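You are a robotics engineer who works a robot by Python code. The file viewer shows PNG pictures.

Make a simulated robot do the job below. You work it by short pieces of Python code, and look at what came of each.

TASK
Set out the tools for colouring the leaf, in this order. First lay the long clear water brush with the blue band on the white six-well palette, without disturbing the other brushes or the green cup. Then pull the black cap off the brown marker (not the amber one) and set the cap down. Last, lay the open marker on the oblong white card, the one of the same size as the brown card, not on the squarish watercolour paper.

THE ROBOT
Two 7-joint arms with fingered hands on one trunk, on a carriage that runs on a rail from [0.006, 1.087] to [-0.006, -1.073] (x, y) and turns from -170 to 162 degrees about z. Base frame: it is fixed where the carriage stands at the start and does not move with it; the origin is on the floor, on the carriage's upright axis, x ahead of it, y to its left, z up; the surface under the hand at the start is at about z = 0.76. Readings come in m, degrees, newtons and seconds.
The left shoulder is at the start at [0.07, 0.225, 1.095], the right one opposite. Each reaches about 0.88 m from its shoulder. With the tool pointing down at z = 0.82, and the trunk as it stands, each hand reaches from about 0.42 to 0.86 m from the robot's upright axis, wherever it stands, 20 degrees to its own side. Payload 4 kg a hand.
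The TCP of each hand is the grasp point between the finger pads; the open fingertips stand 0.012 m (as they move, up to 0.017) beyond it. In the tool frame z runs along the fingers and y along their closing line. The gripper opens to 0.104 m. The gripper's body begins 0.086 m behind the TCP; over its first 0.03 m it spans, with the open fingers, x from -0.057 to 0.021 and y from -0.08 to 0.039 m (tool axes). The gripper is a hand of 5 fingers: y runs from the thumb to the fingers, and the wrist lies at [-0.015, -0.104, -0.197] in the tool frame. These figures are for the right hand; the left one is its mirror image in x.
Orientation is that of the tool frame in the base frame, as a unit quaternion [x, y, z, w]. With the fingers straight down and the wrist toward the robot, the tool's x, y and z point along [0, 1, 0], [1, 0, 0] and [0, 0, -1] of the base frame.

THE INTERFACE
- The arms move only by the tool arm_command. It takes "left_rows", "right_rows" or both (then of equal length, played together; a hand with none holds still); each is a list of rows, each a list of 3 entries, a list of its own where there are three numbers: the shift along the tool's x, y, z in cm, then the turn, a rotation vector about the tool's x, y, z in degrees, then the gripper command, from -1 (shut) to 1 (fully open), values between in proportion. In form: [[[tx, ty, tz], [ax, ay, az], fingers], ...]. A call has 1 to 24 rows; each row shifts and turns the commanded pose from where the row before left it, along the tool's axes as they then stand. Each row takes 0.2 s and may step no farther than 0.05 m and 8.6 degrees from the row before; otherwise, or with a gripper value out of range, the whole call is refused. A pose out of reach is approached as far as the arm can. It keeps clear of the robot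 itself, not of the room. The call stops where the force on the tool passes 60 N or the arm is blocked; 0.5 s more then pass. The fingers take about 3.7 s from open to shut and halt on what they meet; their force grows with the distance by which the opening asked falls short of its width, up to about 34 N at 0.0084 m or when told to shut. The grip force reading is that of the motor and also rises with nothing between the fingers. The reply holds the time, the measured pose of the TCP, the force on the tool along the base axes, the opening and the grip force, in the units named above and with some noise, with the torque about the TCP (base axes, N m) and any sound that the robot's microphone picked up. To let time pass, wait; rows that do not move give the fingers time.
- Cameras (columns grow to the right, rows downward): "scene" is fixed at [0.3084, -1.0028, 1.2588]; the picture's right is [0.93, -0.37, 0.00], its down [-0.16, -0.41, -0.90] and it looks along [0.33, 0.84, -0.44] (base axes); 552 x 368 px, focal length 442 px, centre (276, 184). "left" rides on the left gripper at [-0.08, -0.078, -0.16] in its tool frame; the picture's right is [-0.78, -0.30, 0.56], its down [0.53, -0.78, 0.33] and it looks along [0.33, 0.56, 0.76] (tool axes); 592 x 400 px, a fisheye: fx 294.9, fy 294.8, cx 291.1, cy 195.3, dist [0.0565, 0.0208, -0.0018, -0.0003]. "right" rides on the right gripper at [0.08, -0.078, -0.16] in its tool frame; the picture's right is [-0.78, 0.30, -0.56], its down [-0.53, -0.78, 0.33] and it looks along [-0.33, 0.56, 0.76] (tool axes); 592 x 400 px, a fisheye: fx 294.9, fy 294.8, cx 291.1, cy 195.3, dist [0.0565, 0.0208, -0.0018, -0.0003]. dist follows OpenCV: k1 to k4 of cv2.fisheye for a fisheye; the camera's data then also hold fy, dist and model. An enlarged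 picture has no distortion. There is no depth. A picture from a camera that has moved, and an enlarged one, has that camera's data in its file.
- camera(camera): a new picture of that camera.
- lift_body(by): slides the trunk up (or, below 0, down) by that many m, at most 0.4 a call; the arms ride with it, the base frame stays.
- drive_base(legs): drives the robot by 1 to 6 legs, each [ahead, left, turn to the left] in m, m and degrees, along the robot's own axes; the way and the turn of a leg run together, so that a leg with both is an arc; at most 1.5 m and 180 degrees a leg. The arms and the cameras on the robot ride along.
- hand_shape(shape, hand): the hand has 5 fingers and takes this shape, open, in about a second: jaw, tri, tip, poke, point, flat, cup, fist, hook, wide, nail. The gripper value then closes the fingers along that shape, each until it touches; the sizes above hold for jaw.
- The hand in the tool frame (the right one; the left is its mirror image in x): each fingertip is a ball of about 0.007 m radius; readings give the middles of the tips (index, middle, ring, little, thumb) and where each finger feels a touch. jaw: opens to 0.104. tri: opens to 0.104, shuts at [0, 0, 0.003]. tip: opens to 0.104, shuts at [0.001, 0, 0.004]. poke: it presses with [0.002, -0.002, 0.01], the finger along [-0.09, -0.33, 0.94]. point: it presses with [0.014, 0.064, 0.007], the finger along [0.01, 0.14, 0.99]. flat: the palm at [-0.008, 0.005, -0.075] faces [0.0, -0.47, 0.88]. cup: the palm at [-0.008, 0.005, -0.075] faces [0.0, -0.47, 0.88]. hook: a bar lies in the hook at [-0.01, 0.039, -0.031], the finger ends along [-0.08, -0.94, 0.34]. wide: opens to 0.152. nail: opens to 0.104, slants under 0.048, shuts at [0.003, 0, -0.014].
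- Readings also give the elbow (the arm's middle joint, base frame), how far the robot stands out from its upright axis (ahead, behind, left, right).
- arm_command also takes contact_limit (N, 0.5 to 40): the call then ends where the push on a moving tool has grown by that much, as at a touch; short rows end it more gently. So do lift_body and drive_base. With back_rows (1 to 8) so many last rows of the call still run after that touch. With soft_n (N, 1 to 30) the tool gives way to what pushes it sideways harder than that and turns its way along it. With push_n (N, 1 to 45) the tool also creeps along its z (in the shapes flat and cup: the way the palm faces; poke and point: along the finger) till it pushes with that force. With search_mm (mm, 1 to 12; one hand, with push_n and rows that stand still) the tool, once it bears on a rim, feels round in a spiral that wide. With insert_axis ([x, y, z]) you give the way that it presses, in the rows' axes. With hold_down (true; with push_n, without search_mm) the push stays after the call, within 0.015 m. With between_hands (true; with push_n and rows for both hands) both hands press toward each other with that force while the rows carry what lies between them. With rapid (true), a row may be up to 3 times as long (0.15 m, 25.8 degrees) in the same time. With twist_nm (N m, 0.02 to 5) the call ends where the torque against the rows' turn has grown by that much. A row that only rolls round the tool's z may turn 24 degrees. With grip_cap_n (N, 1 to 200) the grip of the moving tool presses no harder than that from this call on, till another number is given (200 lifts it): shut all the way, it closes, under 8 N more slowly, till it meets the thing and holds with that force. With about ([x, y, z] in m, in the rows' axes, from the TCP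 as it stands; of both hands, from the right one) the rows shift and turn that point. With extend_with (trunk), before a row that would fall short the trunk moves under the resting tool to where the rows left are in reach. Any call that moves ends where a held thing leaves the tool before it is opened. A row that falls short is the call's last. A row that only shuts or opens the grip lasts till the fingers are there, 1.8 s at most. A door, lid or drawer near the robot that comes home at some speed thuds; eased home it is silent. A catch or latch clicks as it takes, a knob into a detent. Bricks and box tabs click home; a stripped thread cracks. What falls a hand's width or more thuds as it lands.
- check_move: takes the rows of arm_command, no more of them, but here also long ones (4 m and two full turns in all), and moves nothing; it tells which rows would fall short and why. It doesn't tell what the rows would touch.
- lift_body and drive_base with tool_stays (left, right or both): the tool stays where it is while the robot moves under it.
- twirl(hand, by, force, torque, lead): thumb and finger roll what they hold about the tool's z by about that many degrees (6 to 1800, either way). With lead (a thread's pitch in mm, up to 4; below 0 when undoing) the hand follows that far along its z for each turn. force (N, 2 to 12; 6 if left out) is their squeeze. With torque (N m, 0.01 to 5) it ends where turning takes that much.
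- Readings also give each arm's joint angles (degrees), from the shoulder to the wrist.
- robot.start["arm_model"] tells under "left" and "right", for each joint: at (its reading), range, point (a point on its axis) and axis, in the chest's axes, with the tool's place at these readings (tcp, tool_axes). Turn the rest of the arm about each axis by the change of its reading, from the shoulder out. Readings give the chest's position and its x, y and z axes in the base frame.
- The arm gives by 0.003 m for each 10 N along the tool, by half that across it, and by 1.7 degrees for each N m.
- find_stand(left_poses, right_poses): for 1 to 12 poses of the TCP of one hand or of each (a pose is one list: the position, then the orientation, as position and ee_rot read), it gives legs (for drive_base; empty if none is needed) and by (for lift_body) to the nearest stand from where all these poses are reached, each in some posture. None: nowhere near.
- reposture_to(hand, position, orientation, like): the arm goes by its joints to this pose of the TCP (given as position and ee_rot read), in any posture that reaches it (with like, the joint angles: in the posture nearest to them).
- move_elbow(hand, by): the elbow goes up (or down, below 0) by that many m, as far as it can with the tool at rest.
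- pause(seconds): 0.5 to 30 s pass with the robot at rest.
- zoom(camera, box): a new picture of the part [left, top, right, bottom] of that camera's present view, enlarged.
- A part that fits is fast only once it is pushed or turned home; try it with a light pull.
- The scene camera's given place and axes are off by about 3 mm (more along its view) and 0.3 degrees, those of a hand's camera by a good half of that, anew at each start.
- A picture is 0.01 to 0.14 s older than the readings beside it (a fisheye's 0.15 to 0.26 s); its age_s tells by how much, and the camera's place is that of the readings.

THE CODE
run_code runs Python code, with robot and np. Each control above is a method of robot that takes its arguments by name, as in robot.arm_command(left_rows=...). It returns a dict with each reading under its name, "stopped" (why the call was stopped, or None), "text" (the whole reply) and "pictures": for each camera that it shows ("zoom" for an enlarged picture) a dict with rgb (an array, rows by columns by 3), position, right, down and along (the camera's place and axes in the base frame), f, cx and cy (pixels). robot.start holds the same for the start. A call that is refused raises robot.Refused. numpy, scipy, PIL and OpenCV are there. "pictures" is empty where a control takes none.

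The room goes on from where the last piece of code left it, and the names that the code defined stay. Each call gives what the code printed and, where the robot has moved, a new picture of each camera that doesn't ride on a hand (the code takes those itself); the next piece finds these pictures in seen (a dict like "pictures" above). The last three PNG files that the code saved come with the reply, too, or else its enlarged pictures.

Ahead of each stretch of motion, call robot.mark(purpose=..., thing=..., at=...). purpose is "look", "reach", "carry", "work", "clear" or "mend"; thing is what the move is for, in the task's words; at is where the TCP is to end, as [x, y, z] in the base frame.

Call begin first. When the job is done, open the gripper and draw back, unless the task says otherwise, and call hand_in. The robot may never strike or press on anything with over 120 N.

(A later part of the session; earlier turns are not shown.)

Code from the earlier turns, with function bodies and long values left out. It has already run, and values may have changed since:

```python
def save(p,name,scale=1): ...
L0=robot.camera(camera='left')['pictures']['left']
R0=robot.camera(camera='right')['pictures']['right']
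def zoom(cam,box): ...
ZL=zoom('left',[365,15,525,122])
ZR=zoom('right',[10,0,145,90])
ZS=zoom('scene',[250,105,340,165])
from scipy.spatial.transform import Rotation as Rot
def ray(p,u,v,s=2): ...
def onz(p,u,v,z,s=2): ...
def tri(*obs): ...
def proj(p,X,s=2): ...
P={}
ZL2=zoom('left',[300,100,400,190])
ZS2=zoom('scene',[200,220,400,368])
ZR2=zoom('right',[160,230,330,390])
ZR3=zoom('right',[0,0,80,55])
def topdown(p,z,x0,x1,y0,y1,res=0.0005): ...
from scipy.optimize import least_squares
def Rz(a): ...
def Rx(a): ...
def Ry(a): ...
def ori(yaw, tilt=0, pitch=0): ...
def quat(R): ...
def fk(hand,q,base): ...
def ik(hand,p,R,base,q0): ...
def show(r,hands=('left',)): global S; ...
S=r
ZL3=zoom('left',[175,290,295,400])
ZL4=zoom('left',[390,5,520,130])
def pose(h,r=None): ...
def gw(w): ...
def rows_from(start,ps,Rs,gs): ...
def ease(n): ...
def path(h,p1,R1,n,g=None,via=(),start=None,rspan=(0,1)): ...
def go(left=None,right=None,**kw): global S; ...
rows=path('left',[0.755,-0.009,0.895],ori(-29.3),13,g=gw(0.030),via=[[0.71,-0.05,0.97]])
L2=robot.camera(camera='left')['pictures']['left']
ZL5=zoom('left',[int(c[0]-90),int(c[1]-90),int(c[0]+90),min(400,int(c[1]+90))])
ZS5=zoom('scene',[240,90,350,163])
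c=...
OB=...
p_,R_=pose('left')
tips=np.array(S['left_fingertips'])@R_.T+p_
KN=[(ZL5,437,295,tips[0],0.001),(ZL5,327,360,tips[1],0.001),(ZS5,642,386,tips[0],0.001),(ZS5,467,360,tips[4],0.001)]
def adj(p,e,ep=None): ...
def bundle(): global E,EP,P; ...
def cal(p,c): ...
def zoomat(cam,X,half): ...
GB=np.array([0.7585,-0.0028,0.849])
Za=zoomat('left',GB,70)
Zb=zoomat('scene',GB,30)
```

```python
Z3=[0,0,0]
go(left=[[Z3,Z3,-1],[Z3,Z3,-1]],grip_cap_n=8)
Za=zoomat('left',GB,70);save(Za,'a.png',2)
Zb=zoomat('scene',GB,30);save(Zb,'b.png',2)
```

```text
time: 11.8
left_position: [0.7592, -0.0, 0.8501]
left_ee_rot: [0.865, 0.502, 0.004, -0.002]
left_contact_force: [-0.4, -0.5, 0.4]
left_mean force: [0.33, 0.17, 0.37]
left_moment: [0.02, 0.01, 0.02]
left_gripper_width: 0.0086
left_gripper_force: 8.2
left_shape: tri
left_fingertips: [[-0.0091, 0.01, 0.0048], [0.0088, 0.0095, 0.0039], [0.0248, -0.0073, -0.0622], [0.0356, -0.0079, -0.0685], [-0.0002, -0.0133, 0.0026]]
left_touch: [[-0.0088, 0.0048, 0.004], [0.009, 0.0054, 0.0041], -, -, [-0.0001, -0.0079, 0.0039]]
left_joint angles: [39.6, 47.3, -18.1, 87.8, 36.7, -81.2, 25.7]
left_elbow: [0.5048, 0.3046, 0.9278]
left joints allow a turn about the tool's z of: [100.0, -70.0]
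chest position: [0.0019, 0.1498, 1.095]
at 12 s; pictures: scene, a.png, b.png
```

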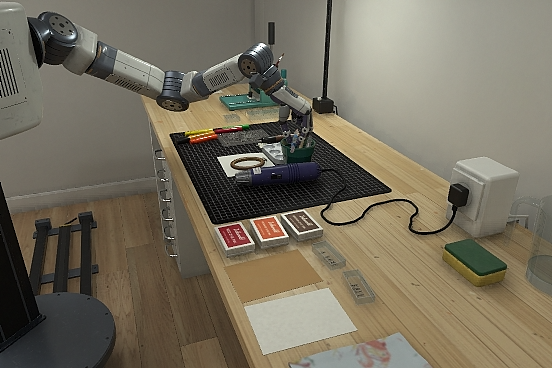

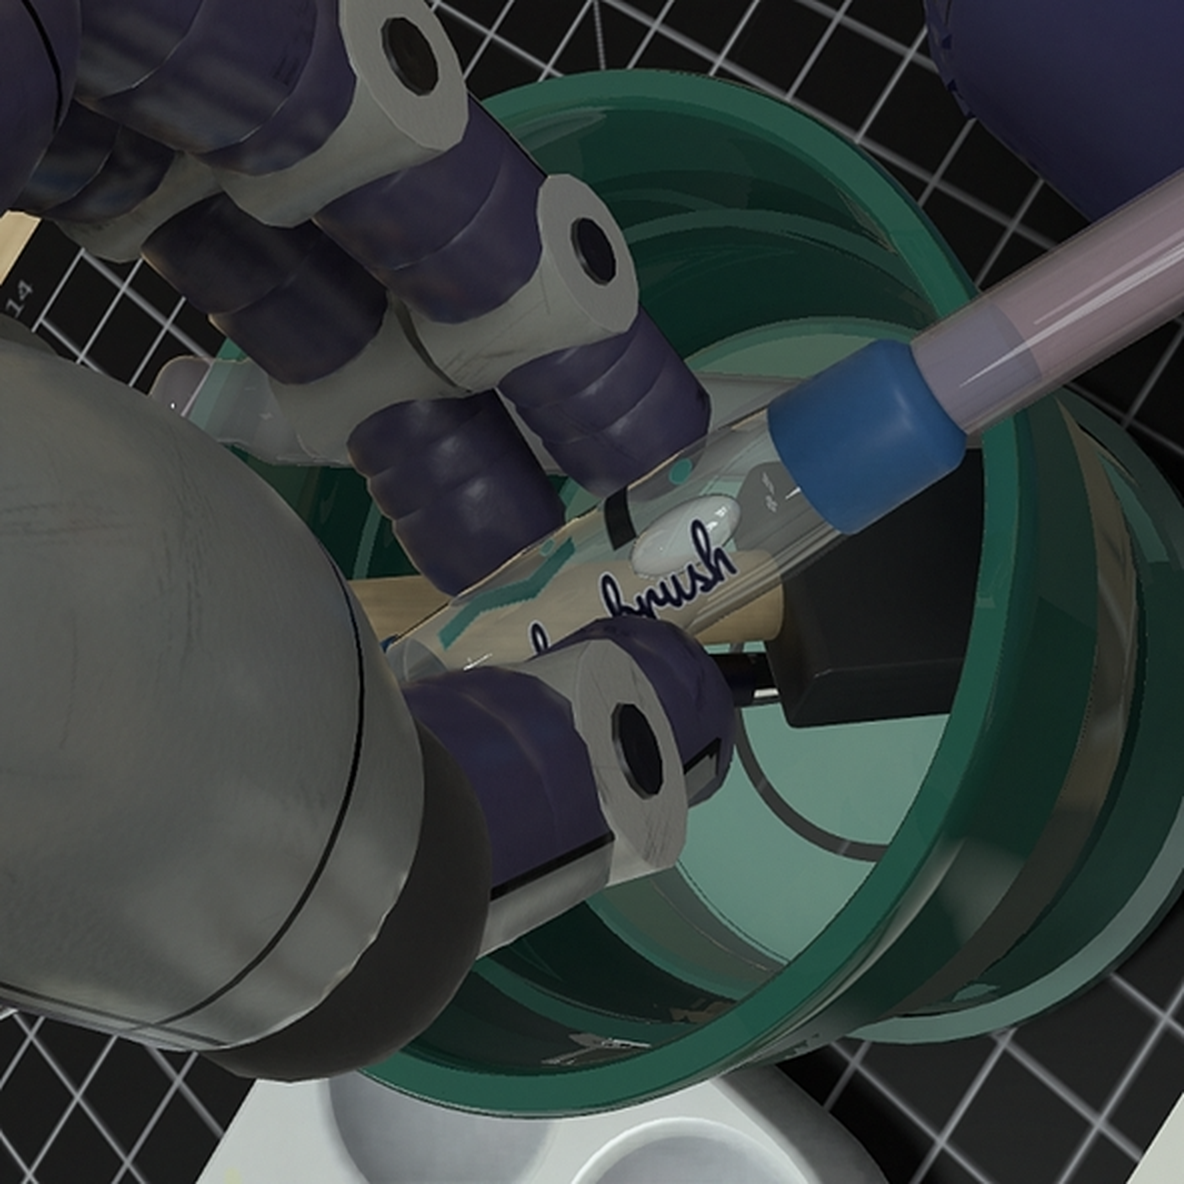

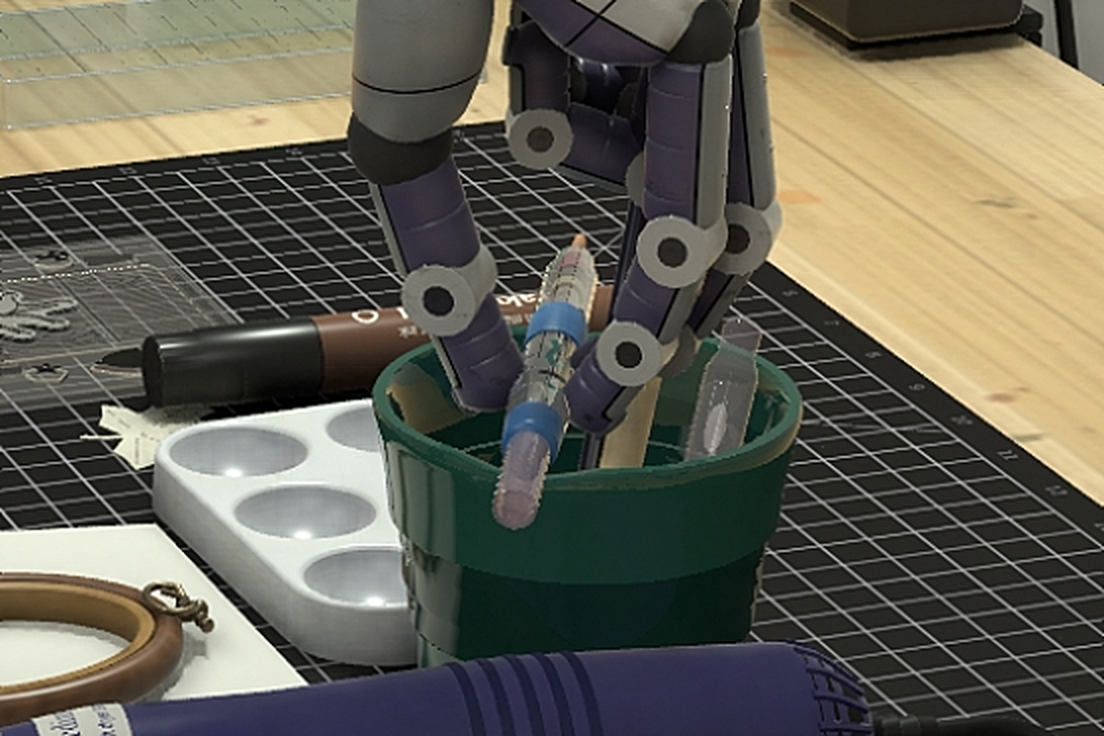

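```python
def seg(a,b,r,n=12): return [np.r_[np.array(a)+(np.array(b)-np.array(a))*t,r] for t in np.linspace(0,1,n)]
def handmodel(o=0.0):
    H=[]
    for x,dy in((-0.011,0),(0.009,0.006)):
        H+=seg([x,.01+o,.004],[x,.022+o,-.012],.009,4)+seg([x,.022+o,-.012],[x,.03+dy+o*.6,-.035],.010,4)+seg([x,.03+dy+o*.6,-.035],[x,.028,-.085],.012,6)
    for x in(0.028,0.046):
        H+=seg([x,-.008,-.045],[x,.025,-.04],.011,4)+seg([x,.025,-.04],[x,.028,-.085],.012,5)
    for x in np.linspace(-.008,.042,4): H+=seg([x,.025,-.088],[x,-.04,-.125],.017,6)
    H+=seg([0,-.013-o,.003],[0,-.027-o,-.02],.011,4)+seg([0,-.027-o,-.02],[0,-.04,-.09],.015,6)+seg([.015,-.055,-.135],[.015,-.104,-.197],.05,5)+[np.array([-.085,-.085,-.17,.03])]
    return np.array(H)
def unroll(start,rows):
    p,R=start;out=[]
    for t,a,g in rows:
        p=p+R@np.array(t)/100;R=R@Rot.from_rotvec(np.radians(a)).as_matrix();out.append((p,R))
    return out
def clr(M,p,R,O):
    W=M[:,:3]@R.T+p;return (np.linalg.norm(W[:,None]-O[None,:,:3],axis=2)-M[:,3:4]-O[None,:,3]).min()
c5=cal(ZL5,'L');cl=cal(ZL,'L');cs=cal(ZS,'S')
rim=np.array([onz(c5,u,v,0.841)[:2] for u,v in[(570,260),(720,325),(830,560),(760,810),(540,928),(400,887),(270,520)]])
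s=least_squares(lambda c:np.linalg.norm(rim-c[:2],axis=1)-c[2],[.77,0,.04]);print('cup',s.x,s.fun);cup=s.x
def plane(p,a,b): o,d=ray(p,*a);return np.cross(d,ray(p,*b)[1])
dn=np.cross(plane(cl,(108,472),(530,700)),plane(cs,(676,66),(594,525)));dn/=-dn[2]
dw=np.cross(plane(cl,(205,494),(575,660)),plane(cs,(696,186),(626,525)));dw/=-dw[2];print(dn,dw)
O1=np.array(seg(P['navy top'],P['navy top']+dn*.07,.004,20)+seg(P['wood top'],P['wood top']+dw*.05,.005,15))
O2=np.array([[cup[0]+rr*np.cos(a),cup[1]+rr*np.sin(a),z,.002] for a in np.linspace(0,6.28,60) for z,rr in((.841,cup[2]-.002),(.825,cup[2]-.003),(.81,cup[2]-.005),(.795,cup[2]-.006),(.78,cup[2]-.008))])
BR=np.array(seg([-.064,-.0015,.004],[.09,-.0015,.004],.006,30))
PB=np.array([0.759,0.105,0.7872]);RB=ori(-23)
rows=path('left',PB+[-0.001,0.001,0.016],RB,16,via=[[0.757,0.002,0.915],[0.715,0.06,0.885],[0.742,0.135,0.88]],rspan=(0.2,0.9))
for p,R in unroll(pose('left'),rows)+[(PB,RB)]: print(p,[round(clr(M,p,R,O)*1000) for M in(handmodel(),BR) for O in(O1,O2)])
print(clr(handmodel(0.012),PB,RB,O1))
print(robot.check_move(left_rows=rows)['text'])
```

```text
cup [0.7694 0.002  0.0461] [ 0.0004 -0.0005 -0.0002  0.0007  0.     -0.0005  0.0002]
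[-0.4674 -0.5914 -1.    ] [-0.5632 -0.6957 -1.    ]
[0.7591 0.0001 0.8525] [13, 11, 2, 0]
[0.7586 0.0008 0.859 ] [17, 13, 4, 6]
[0.7568 0.0033 0.8692] [23, 19, 8, 16]
[0.7524 0.0111 0.8807] [27, 26, 17, 27]
[0.7464 0.0246 0.8873] [27, 30, 30, 34]
[0.7416 0.0402 0.8884] [27, 32, 42, 35]
[0.7385 0.056  0.886 ] [30, 30, 52, 34]
[0.7373 0.0715 0.881 ] [32, 29, 60, 32]
[0.7379 0.0861 0.8737] [29, 31, 65, 28]
[0.7405 0.0987 0.8636] [30, 35, 66, 24]
[0.7446 0.1077 0.8507] [33, 36, 63, 20]
[0.7495 0.1117 0.8357] [32, 35, 58, 19]
[0.7536 0.1111 0.8216] [29, 32, 56, 16]
[0.7561 0.1088 0.8115] [26, 28, 56, 14]
[0.7575 0.1068 0.8055] [23, 26, 56, 13]
[0.758  0.106  0.8032] [22, 25, 57, 12]
[0.759  0.105  0.7872] [21, 24, 65, 12]
0.0214194223610378
every row is in reach
left fingertips at the last pose, as now bent (base frame): [[0.763, 0.093, 0.798], [0.77, 0.109, 0.798], [0.76, 0.131, 0.865], [0.765, 0.141, 0.87], [0.745, 0.11, 0.799]]
at 12 s; pictures: scene
```

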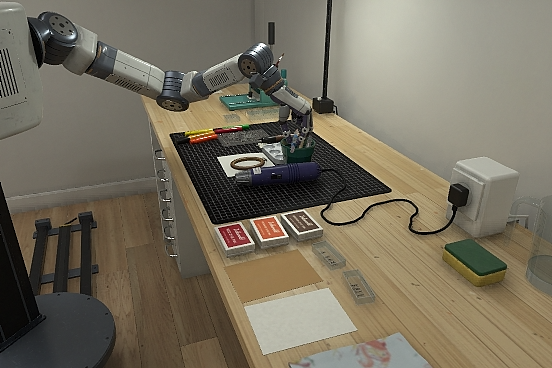

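```python
robot.mark(purpose='carry',thing='long clear water brush with the blue band',at=PB.tolist())
go(left=rows)
Za=zoomat('left',PB,110);save(Za,'a.png',2)
Zb=zoomat('scene',PB+[0,0,0.02],32);save(Zb,'b.png',2)
```

```text
time: 15.3
left_position: [0.7573, 0.1057, 0.8014]
left_ee_rot: [0.834, 0.552, 0.001, 0.003]
left_contact_force: [-0.2, -0.5, -0.3]
left_moment: [0.01, 0.01, -0.02]
left_gripper_width: 0.0081
left_gripper_force: 8.4
left_shape: tri
left_fingertips: [[-0.0091, 0.01, 0.0048], [0.0088, 0.0095, 0.0039], [0.0255, -0.0047, -0.0657], [0.0373, -0.0056, -0.0706], [-0.0002, -0.0133, 0.0026]]
left_touch: [[-0.0085, 0.0057, 0.0037], [0.0082, 0.0039, 0.0034], -, -, [0.0001, -0.0084, 0.0044]]
left_joint angles: [16.2, 57.6, -4.6, 95.5, 40.5, -72.9, 31.1]
left_elbow: [0.4679, 0.4027, 0.9239]
left joints allow a turn about the tool's z of: [130.0, -70.0]
chest position: [0.002, 0.1497, 1.0951]
at 15 s; pictures: scene, a.png, b.png
```

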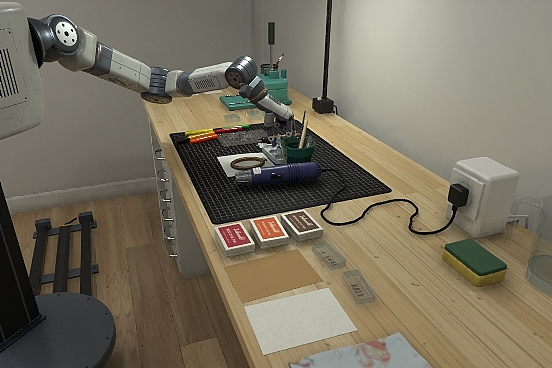

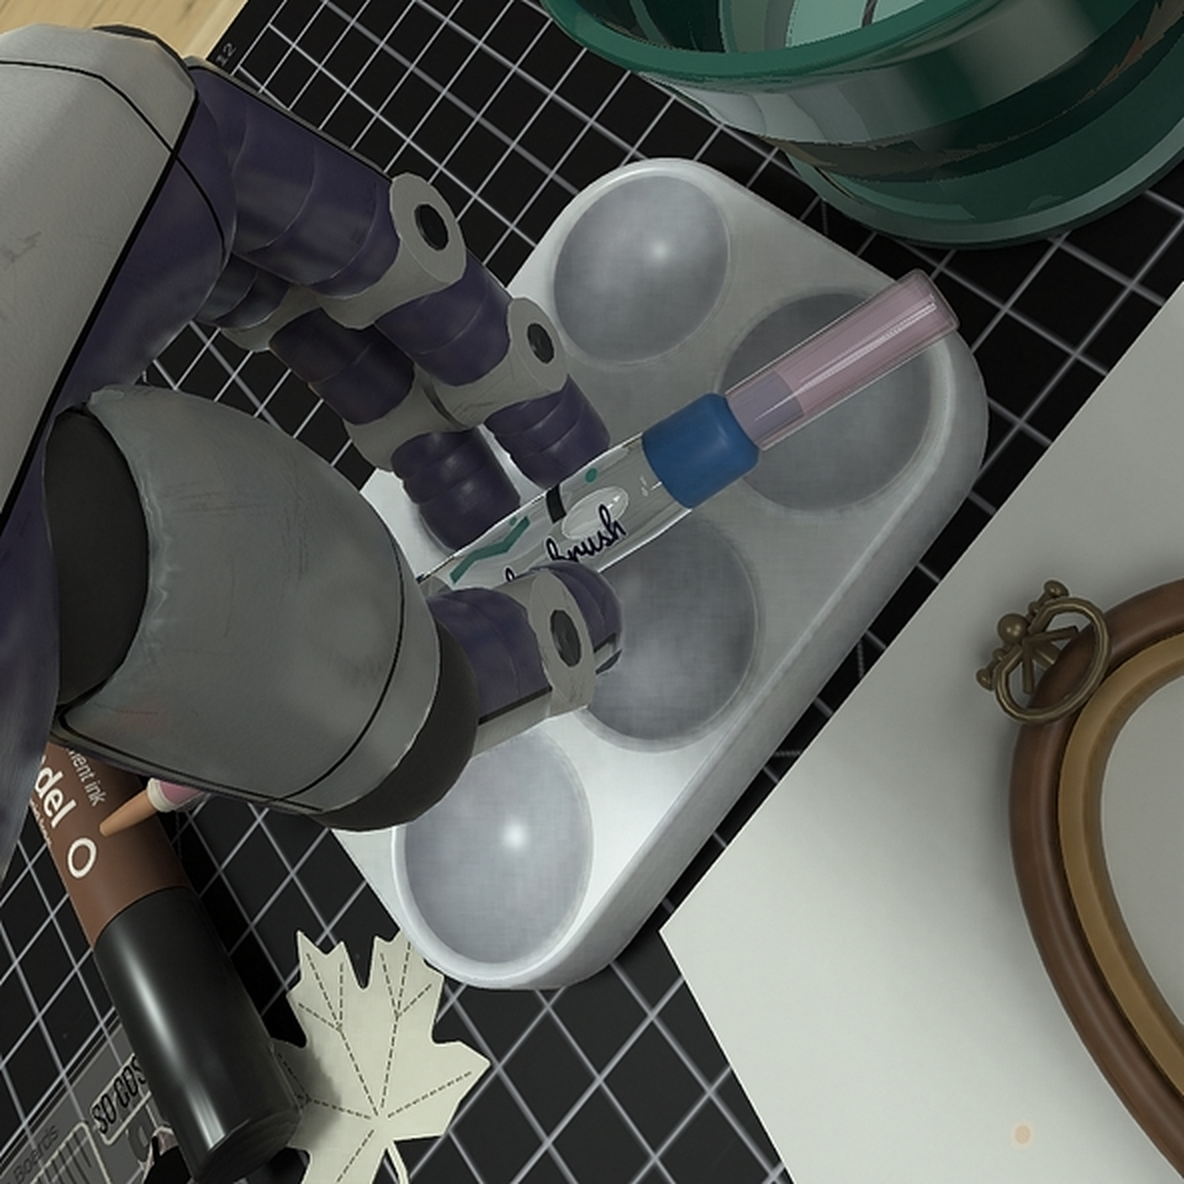

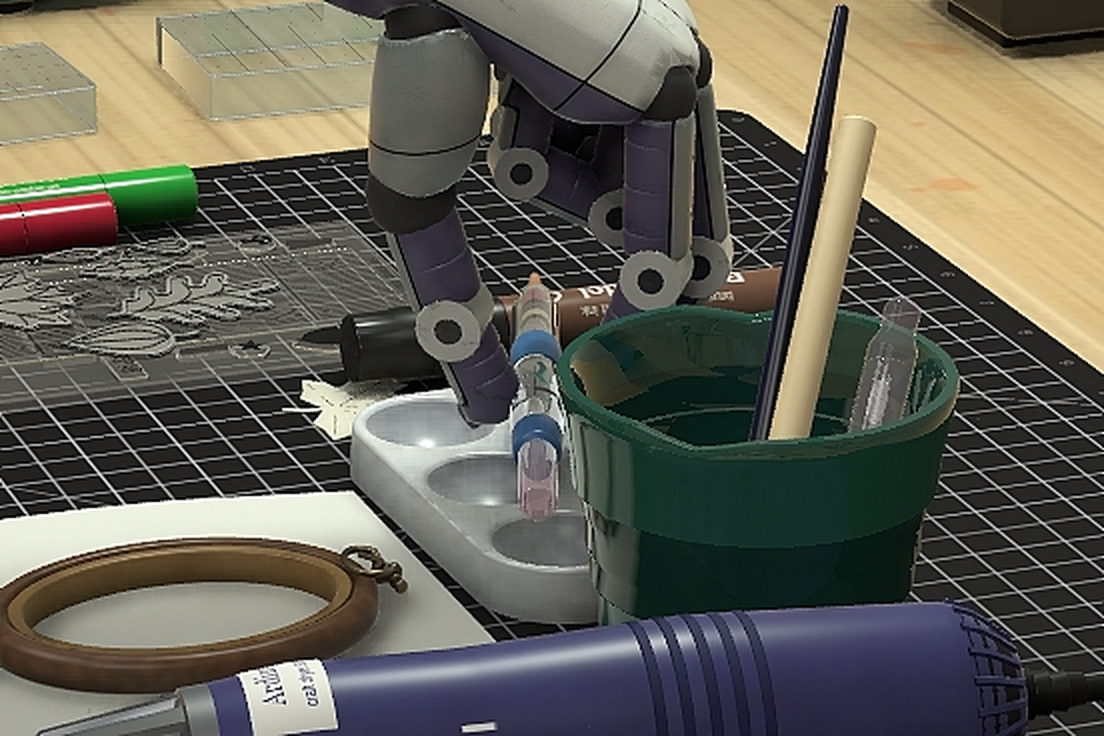

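```python
print('tip',tri((Za,102,831),(Zb,534,275)),'end',tri((Za,936,299),(Zb,539,503)))
ZL6=Za
go(left=path('left',[0.7605,0.1045,0.7845],RB,7),contact_limit=2)
Za=zoomat('left',PB,110);save(Za,'a.png',2)
Zb=zoomat('scene',PB+[0,0,0.02],32);save(Zb,'b.png',2)
```

```text
tip (array([0.7898, 0.1937, 0.798 ]), array([0.4, 0.4])) end (array([0.7324, 0.0459, 0.7969]), array([0.2, 0.2]))
time: 17.2
left_position: [0.7588, 0.1041, 0.789]
left_ee_rot: [0.834, 0.552, 0.0, 0.002]
left_contact_force: [0.0, -0.3, 1.4]
left_moment: [0.0, 0.04, -0.02]
left_gripper_width: 0.0086
left_gripper_force: 8.2
left_shape: tri
left_fingertips: [[-0.0081, 0.011, 0.0037], [0.0087, 0.0093, 0.0037], [0.0255, -0.0047, -0.0657], [0.0373, -0.0056, -0.0706], [0.0011, -0.0134, 0.0033]]
left_touch: [[-0.0098, 0.0039, 0.0036], [0.0082, 0.0039, 0.0036], -, -, [0.0006, -0.0083, 0.0036]]
left_joint angles: [15.9, 56.6, -5.1, 94.2, 39.7, -71.4, 30.7]
left_elbow: [0.4657, 0.3976, 0.9217]
left joints allow a turn about the tool's z of: [120.0, -80.0]
chest position: [0.0013, 0.151, 1.0947]
stopped in row 7 (left hand): the force on the tool changed by as much as was asked; the commanded pose now lies on the row's line, as far along as the tool got
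at 17 s; pictures: scene, a.png, b.png
```

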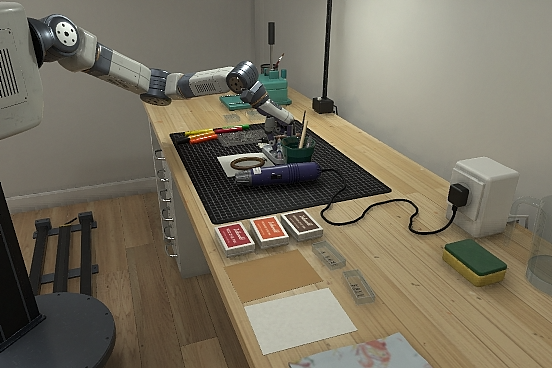

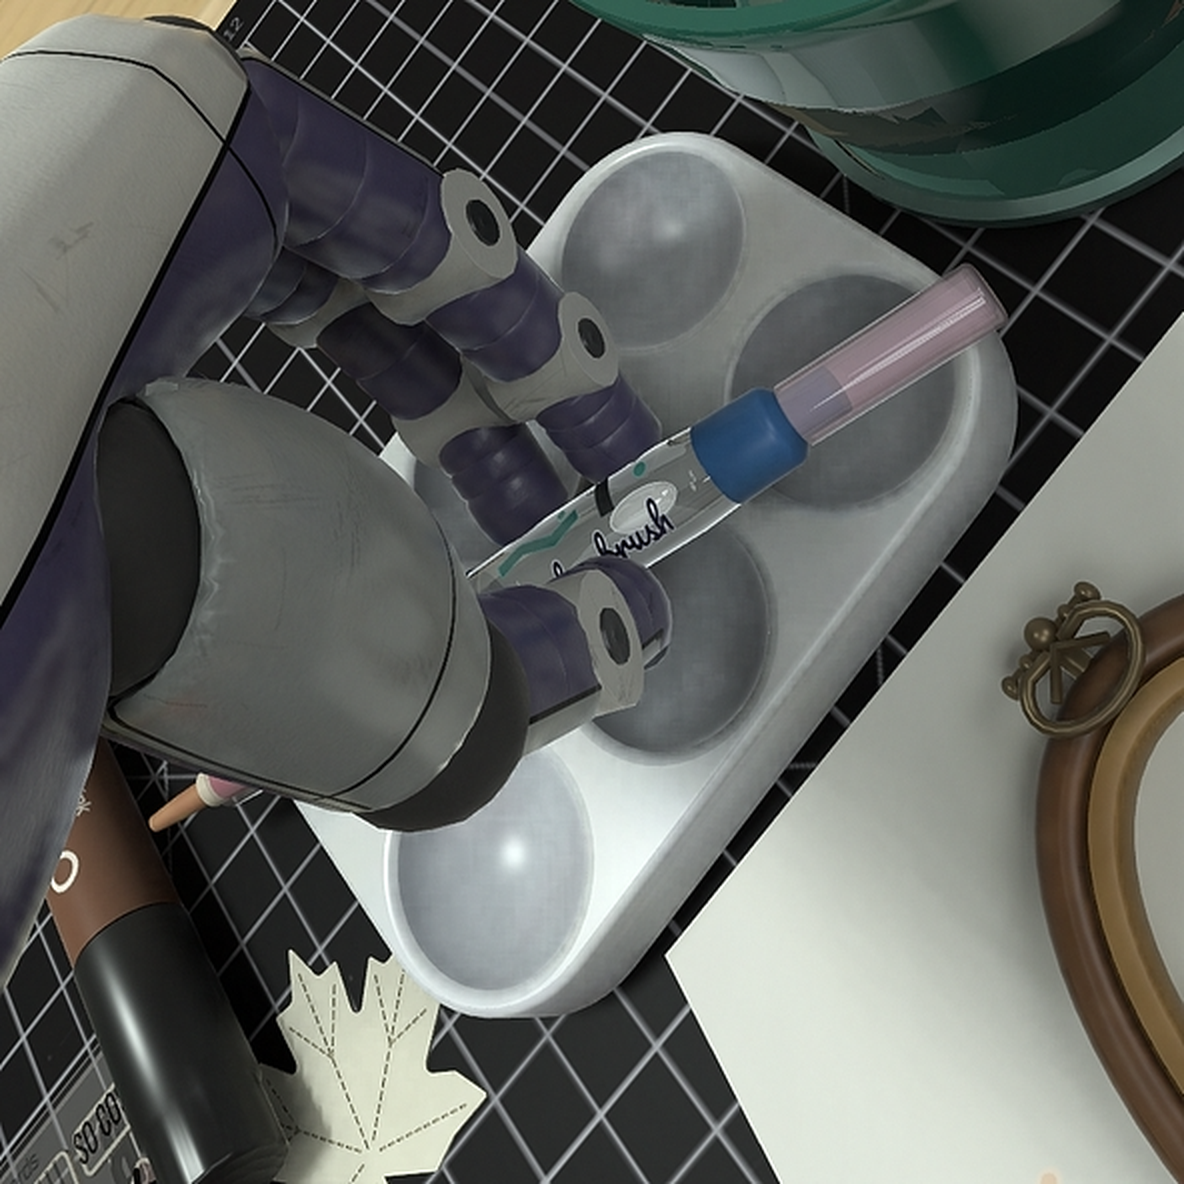

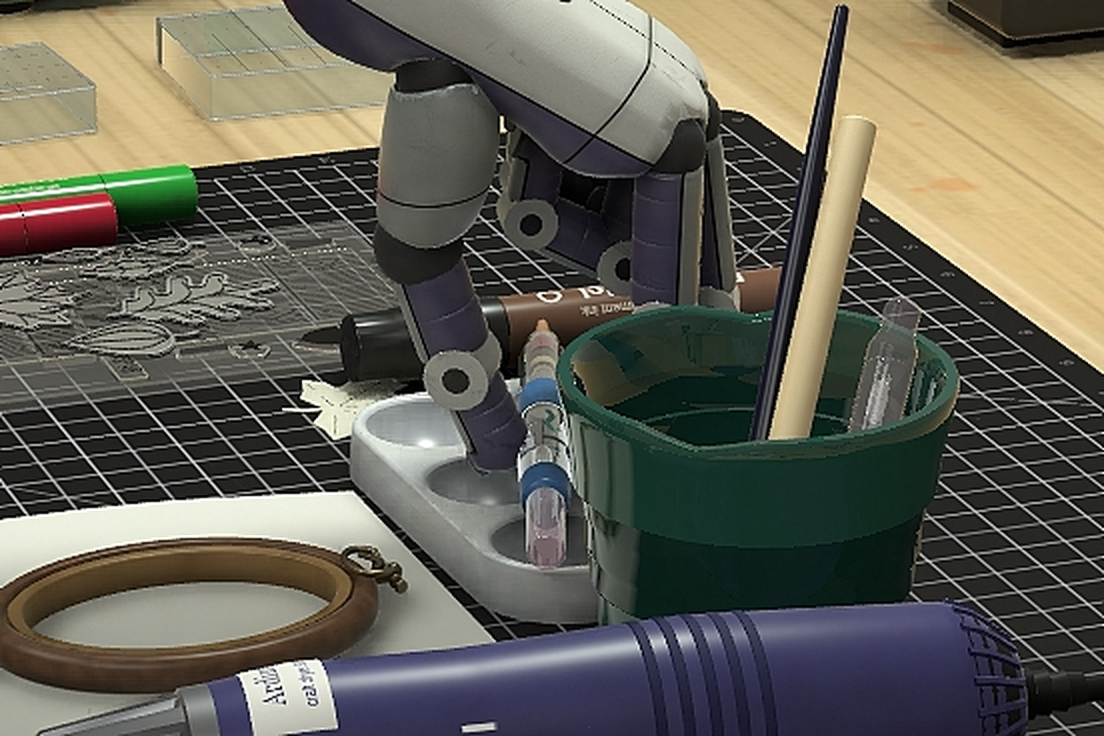

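```python
robot.mark(purpose='clear',thing='long clear water brush with the blue band',at=[0.759,0.104,0.79])
go(left=[[[0,0,-0.03],Z3,gw(0.014)],[[0,0,-0.02],Z3,gw(0.014)],[[0,0,-0.02],Z3,gw(0.018)],[[0,0,-0.03],Z3,gw(0.022)],[Z3,Z3,gw(0.026)]])
Za=zoomat('left',PB,110);save(Za,'a.png',2)
Zb=zoomat('scene',PB+[0,0,0.02],32);save(Zb,'b.png',2)
```

```text
time: 19.4
left_position: [0.7606, 0.1068, 0.7915]
left_ee_rot: [0.834, 0.552, 0.0, 0.002]
left_contact_force: [0.8, -0.3, 0.2]
left_moment: [0.01, 0.0, 0.01]
left_gripper_width: 0.0261
left_gripper_force: 0.0
left_shape: tri
left_fingertips: [[-0.0086, 0.0207, 0.0038], [0.0077, 0.0205, 0.0044], [0.0252, -0.0066, -0.0559], [0.0367, -0.0073, -0.062], [0.0003, -0.0214, 0.0025]]
left_joint angles: [15.9, 56.8, -5.0, 94.2, 39.9, -71.5, 30.6]
left_elbow: [0.467, 0.3986, 0.9196]
left joints allow a turn about the tool's z of: [120.0, -80.0]
chest position: [0.0015, 0.1509, 1.0948]
at 19 s; pictures: scene, a.png, b.png
```

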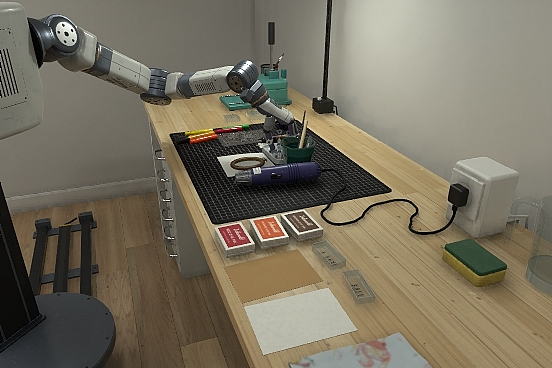

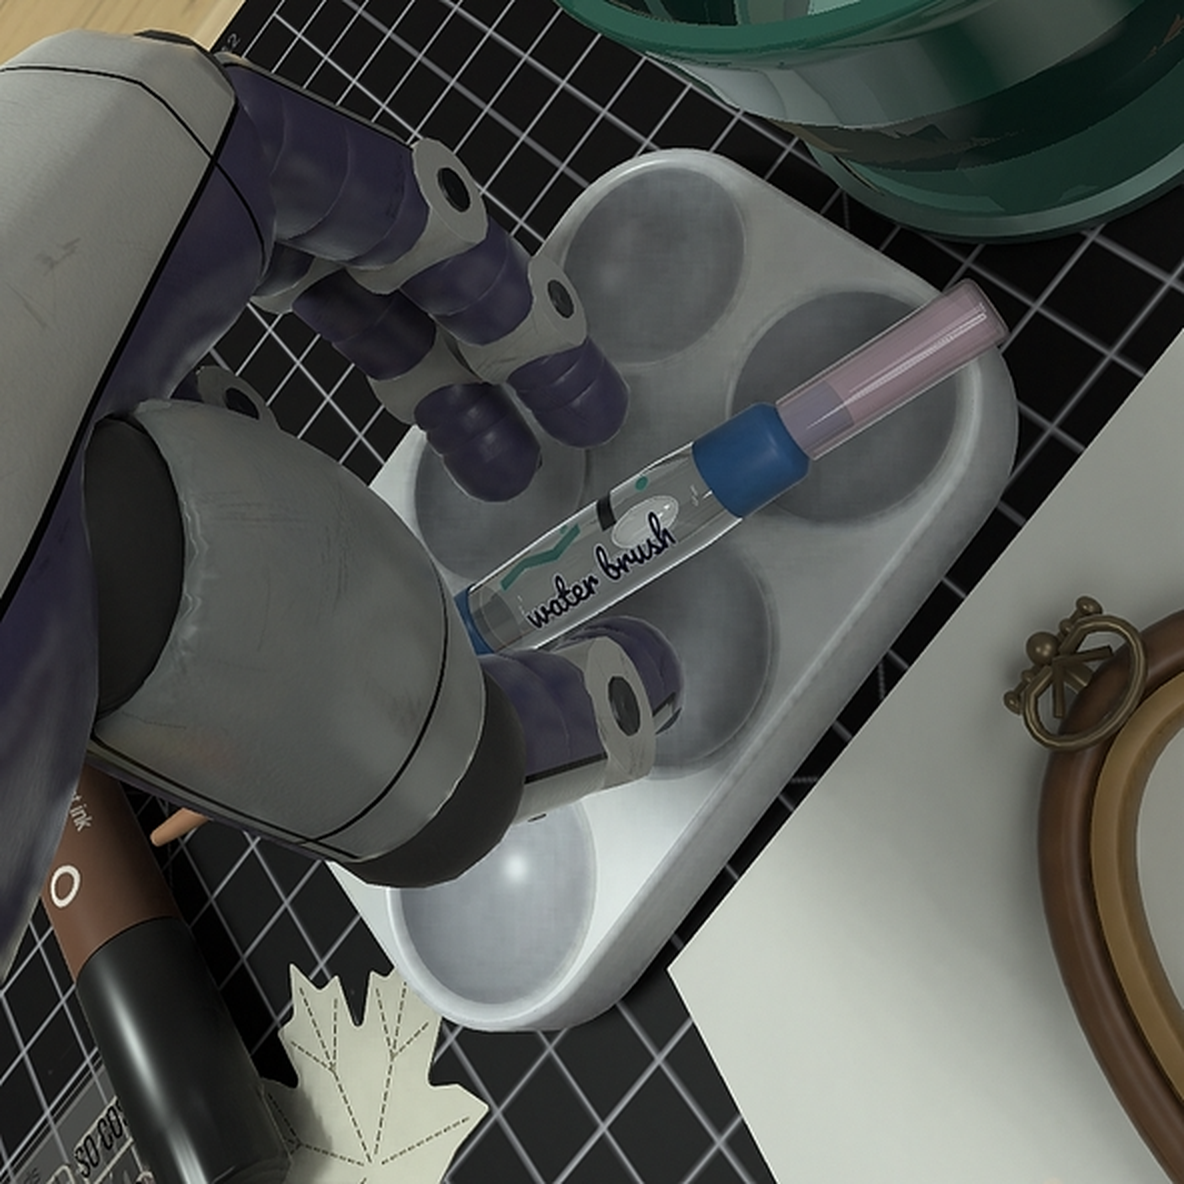

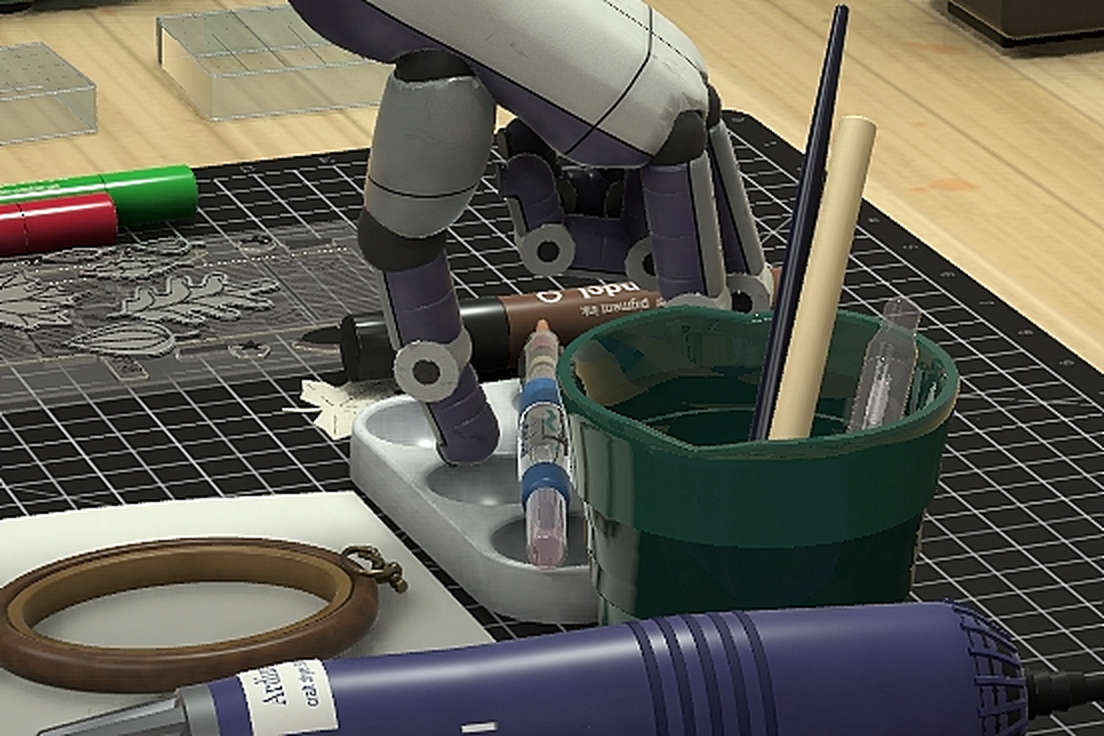

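```python
def cyl(views,x0):
    # views: list of (cam,[pixels on silhouette]); axis y=a+b(x-.8), z=c+d(x-.8), radius r
    def f(x):
        A=np.array([.8,x[0],x[2]]);D=np.array([1,x[1],x[3]]);D/=np.linalg.norm(D);r=[]
        for p,px in views:
            for u,v in px:
                o,d=ray(p,u,v);n=np.cross(d,D);r.append(abs((A-o)@n)/np.linalg.norm(n)-x[4])
        return np.array(r)*1000
    s=least_squares(f,x0);return s.x,s.fun
x,f=cyl([(cal(ZL2,'L'),[(236,322),(423,702),(345,268),(541,643)]),(cal(ZR3,'R'),[(331,324),(727,260),(431,446),(803,369)]),(ZL6,[(92,945),(191,886)]),(cs,[(313,377),(540,352),(325,451)])],[.215,-.04,.774,0,.01])
print(x,f)
c2=cal(ZL2,'L')
print('seam top',onz(c2,470,648,0.7835),'end top',onz(c2,275,254,0.7825),'cap end top',onz(c2,585,869,0.784))
GM=np.array([0.836,x[0]+x[1]*.036,x[2]+x[3]*.036+0.0033]);yawM=-90+np.degrees(np.arctan(x[1]));RM=ori(yawM,7)
print(GM,yawM)
rows=path('left',GM+[-0.003,0,0.04],RM,17,g=gw(0.036),via=[[0.758,0.106,0.87],[0.77,0.205,0.865]],rspan=(0.13,0.97))
for r_ in rows[:4]: r_[2]=gw(0.026)
OBR=np.array(seg([0.734,0.045,0.785],[0.792,0.193,0.785],.006,30))
for (p,R),r_ in zip(unroll(pose('left'),rows)+[(GM,RM)],rows+[rows[-1]]): print(p,[round(clr(handmodel(0.013),p,R,O)*1000) for O in(O1,O2,OBR)],round(np.linalg.norm(r_[1]),1))
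print(robot.check_move(left_rows=rows+rows_from((GM+[-0.003,0,0.04],RM),[GM],[RM],[0]))['text'])
```

```text
[ 0.2141 -0.0381  0.7742 -0.0069  0.0096] [ 0.0217  0.3639 -0.2193 -0.8027  0.2552 -0.2099  0.0135  0.3167 -1.1995  1.0438  0.4184  0.5452 -0.547 ]
seam top [0.7888 0.2135 0.7835] end top [0.8768 0.2091 0.7825] cap end top [0.7458 0.215  0.784 ]
[0.836  0.2128 0.7772] -92.18029783959653
[0.7605 0.1068 0.7935] [21, 25, 8] 0.0
[0.7604 0.107  0.7988] [21, 26, 9] 0.0
[0.7603 0.1082 0.8075] [21, 26, 14] 0.0
[0.7604 0.1115 0.819 ] [21, 30, 23] 1.9
[0.7614 0.1185 0.8313] [24, 34, 32] 6.4
[0.7633 0.1285 0.8412] [28, 43, 40] 6.4
[0.7665 0.1405 0.8479] [35, 54, 45] 6.4
[0.771  0.1535 0.8513] [41, 66, 48] 6.4
[0.7767 0.1665 0.8519] [50, 77, 48] 6.4
[0.7837 0.1787 0.8501] [58, 88, 46] 6.4
[0.7918 0.1896 0.8461] [66, 98, 42] 6.4
[0.8011 0.1988 0.8404] [74, 106, 37] 6.4
[0.8113 0.2057 0.8333] [81, 113, 31] 6.4
[0.8204 0.2098 0.8267] [86, 117, 27] 5.4
[0.8272 0.2118 0.8216] [90, 120, 25] 3.9
[0.8314 0.2126 0.8184] [92, 121, 25] 0.8
[0.833  0.2128 0.8172] [93, 122, 25] 0.0
[0.836  0.2128 0.7772] [102, 124, 18] 0.0
every row is in reach
left fingertips at the last pose, as now bent (base frame): [[0.825, 0.191, 0.771], [0.842, 0.19, 0.773], [0.853, 0.217, 0.834], [0.864, 0.217, 0.842], [0.836, 0.231, 0.773]]
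at 19 s; pictures: scene
```

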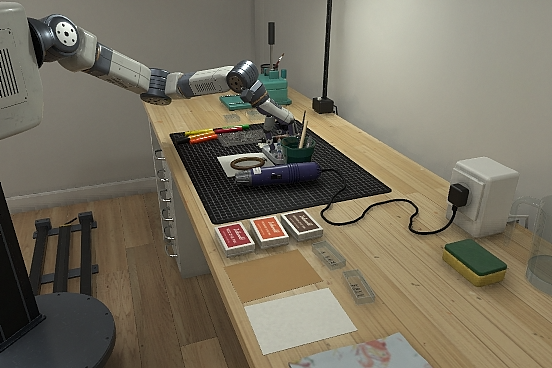

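```python
MX=x.copy()
robot.mark(purpose='reach',thing='brown marker',at=GM.tolist())
go(left=rows)
Za=zoomat('left',GM+[-0.03,0,0.01],105);save(Za,'a.png',2)
Zb=zoomat('scene',GM+[-0.03,0,0.0],32);save(Zb,'b.png',2)
```

```text
time: 23.2
left_position: [0.8309, 0.2103, 0.8156]
left_ee_rot: [0.998, -0.019, 0.058, 0.0]
left_contact_force: [0.3, 0.5, -0.6]
left_moment: [-0.01, 0.02, -0.02]
left_gripper_width: 0.0359
left_gripper_force: 0.0
left_shape: tri
left_fingertips: [[-0.0087, 0.0244, 0.004], [0.0078, 0.0255, 0.0041], [0.0252, -0.0066, -0.0559], [0.0367, -0.0073, -0.062], [-0.0002, -0.0256, 0.0026]]
left_joint angles: [41.2, 60.7, -8.3, 45.9, 83.9, -85.4, -80.9]
left_elbow: [0.5145, 0.3676, 0.9805]
left joints allow a turn about the tool's z of: [20.0, -210.0]
chest position: [0.0016, 0.151, 1.0948]
at 23 s; pictures: scene, a.png, b.png
```

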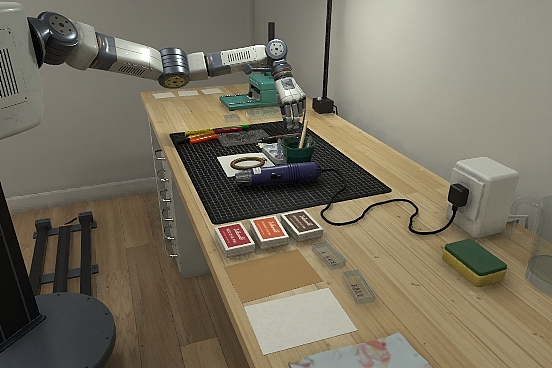

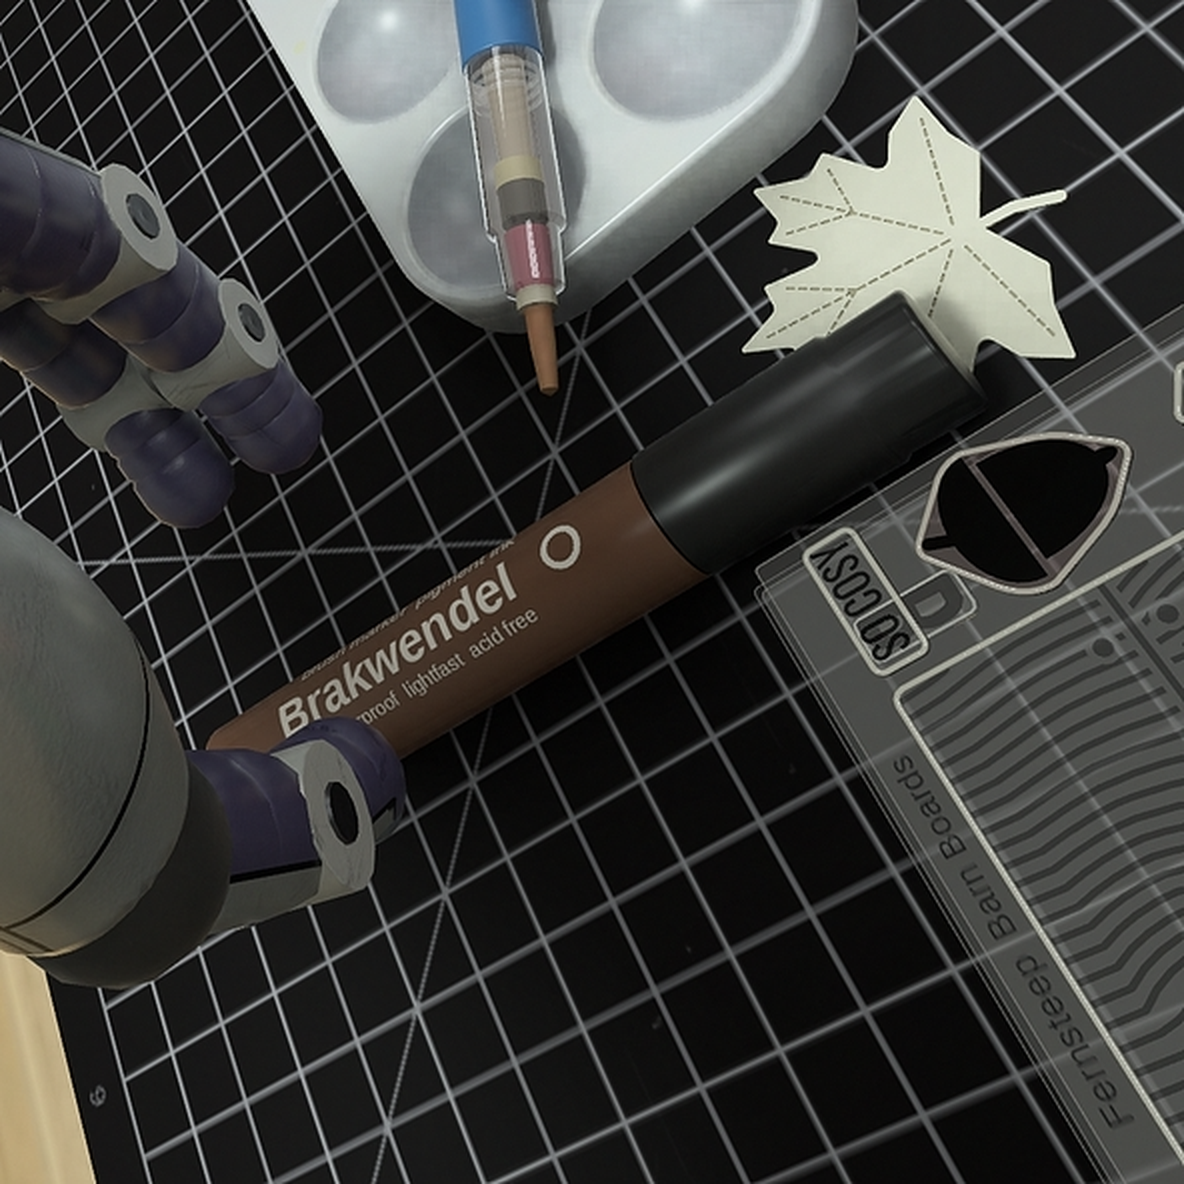

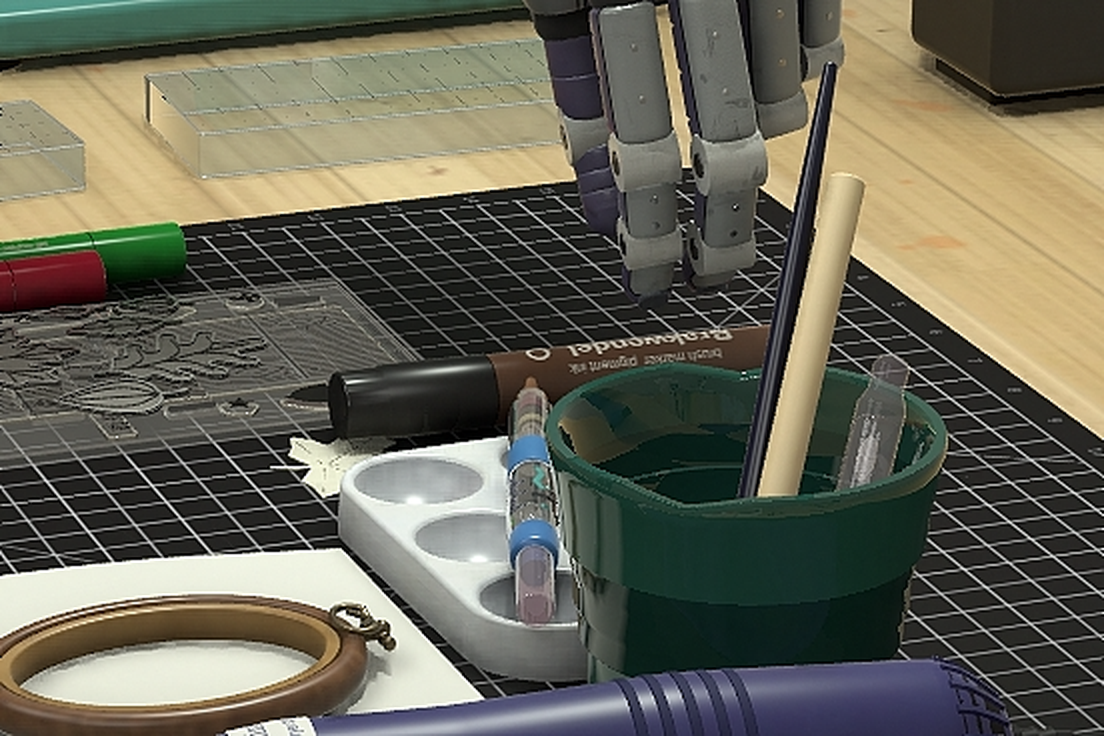

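```python
MOUNT={}
for h,p in(('left',L0),('right',R0)):
    sx=-1 if h=='left' else 1
    MOUNT[h]=(np.array([sx*.08,-.078,-.16]),None)
def avgpose(h,n=6):
    ps=[];qs=[]
    for i in range(n):
        r=robot.camera(camera=h)
        if h+'_position' not in r: 
            ps.append(r['pictures'][h]['position'])
        else:
            ps.append(r[h+'_position']);qs.append(r[h+'_ee_rot'])
    return np.array(ps),qs
ps,qs=avgpose('left');print(ps,qs)
p_,R_=pose('left');print(p_+R_@MOUNT['left'][0])
print('O',onz(Za,560,547,0.7833),'leaf',onz(Za,1074,358,0.7637),onz(Za,916,96,0.7637),P['O'],P['leaf1'],P['leaf2'])
print('axis',(onz(Za,631,462,0.774)+onz(Za,709,573,0.774))/2)
```

```text
[[0.7371 0.2907 0.9663]
 [0.7371 0.2907 0.9663]
 [0.7371 0.2907 0.9663]
 [0.7371 0.2907 0.9663]
 [0.7371 0.2907 0.9663]
 [0.7371 0.2907 0.9663]] []
[0.7359 0.2916 0.9654]
O [0.8035 0.2135 0.7833] leaf [0.7359 0.2241 0.7637] [0.7289 0.1791 0.7637] [0.802  0.2135 0.7833] [0.7344 0.224  0.7638] [0.7282 0.1793 0.7636]
axis [0.7901 0.2151 0.774 ]
at 23 s; pictures: none, as the robot has not moved
```

```python
r=go(left=path('left',GM,RM,6),contact_limit=4)
print(r['stopped'])
p_,R_=pose('left')
if not r['stopped'] and abs(p_[1]-GM[1])<0.003 and abs(p_[2]-GM[2])<0.002:
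    go(left=[[Z3,Z3,-1],[Z3,Z3,-1]],grip_cap_n=20)
Za=zoomat('left',GM+[-0.03,0,0.01],105);save(Za,'a.png',2)
Zb=zoomat('scene',GM+[-0.03,0,0.0],32);save(Zb,'b.png',2)
```

```text
time: 25.4
left_position: [0.8367, 0.2143, 0.7774]
left_ee_rot: [0.998, -0.017, 0.061, 0.001]
left_contact_force: [-0.1, 0.4, 0.2]
left_moment: [-0.01, 0.0, -0.01]
left_gripper_width: 0.0359
left_gripper_force: 0.0
left_shape: tri
left_fingertips: [[-0.0087, 0.0244, 0.004], [0.0078, 0.0255, 0.0041], [0.0252, -0.0066, -0.0559], [0.0367, -0.0073, -0.062], [-0.0002, -0.0256, 0.0026]]
left_joint angles: [40.8, 58.3, -8.3, 40.1, 83.2, -82.3, -86.5]
left_elbow: [0.5136, 0.3597, 0.9715]
left joints allow a turn about the tool's z of: [10.0, -200.0]
chest position: [0.0015, 0.151, 1.0948]
None
time: 27.4
left_position: [0.8367, 0.214, 0.7775]
left_ee_rot: [0.998, -0.017, 0.061, 0.001]
left_contact_force: [-0.2, 0.4, 0.7]
left_mean force: [-0.05, -0.17, 0.01]
left_moment: [0.0, -0.02, -0.01]
left_gripper_width: 0.0141
left_gripper_force: 20.1
left_shape: tri
left_fingertips: [[-0.0073, 0.0135, 0.0037], [0.0086, 0.0128, 0.0023], [0.0243, -0.0069, -0.0634], [0.0362, -0.0068, -0.0682], [0.0006, -0.0151, 0.002]]
left_touch: [[-0.0081, 0.0088, 0.0034], [0.0089, 0.0088, 0.0041], -, -, [0.0005, -0.0114, 0.0037]]
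left_joint angles: [40.8, 58.3, -8.3, 40.2, 83.2, -82.3, -86.5]
left_elbow: [0.5136, 0.3597, 0.9715]
left joints allow a turn about the tool's z of: [10.0, -200.0]
chest position: [0.0015, 0.151, 1.0948]
at 27 s; pictures: scene, a.png, b.png
```

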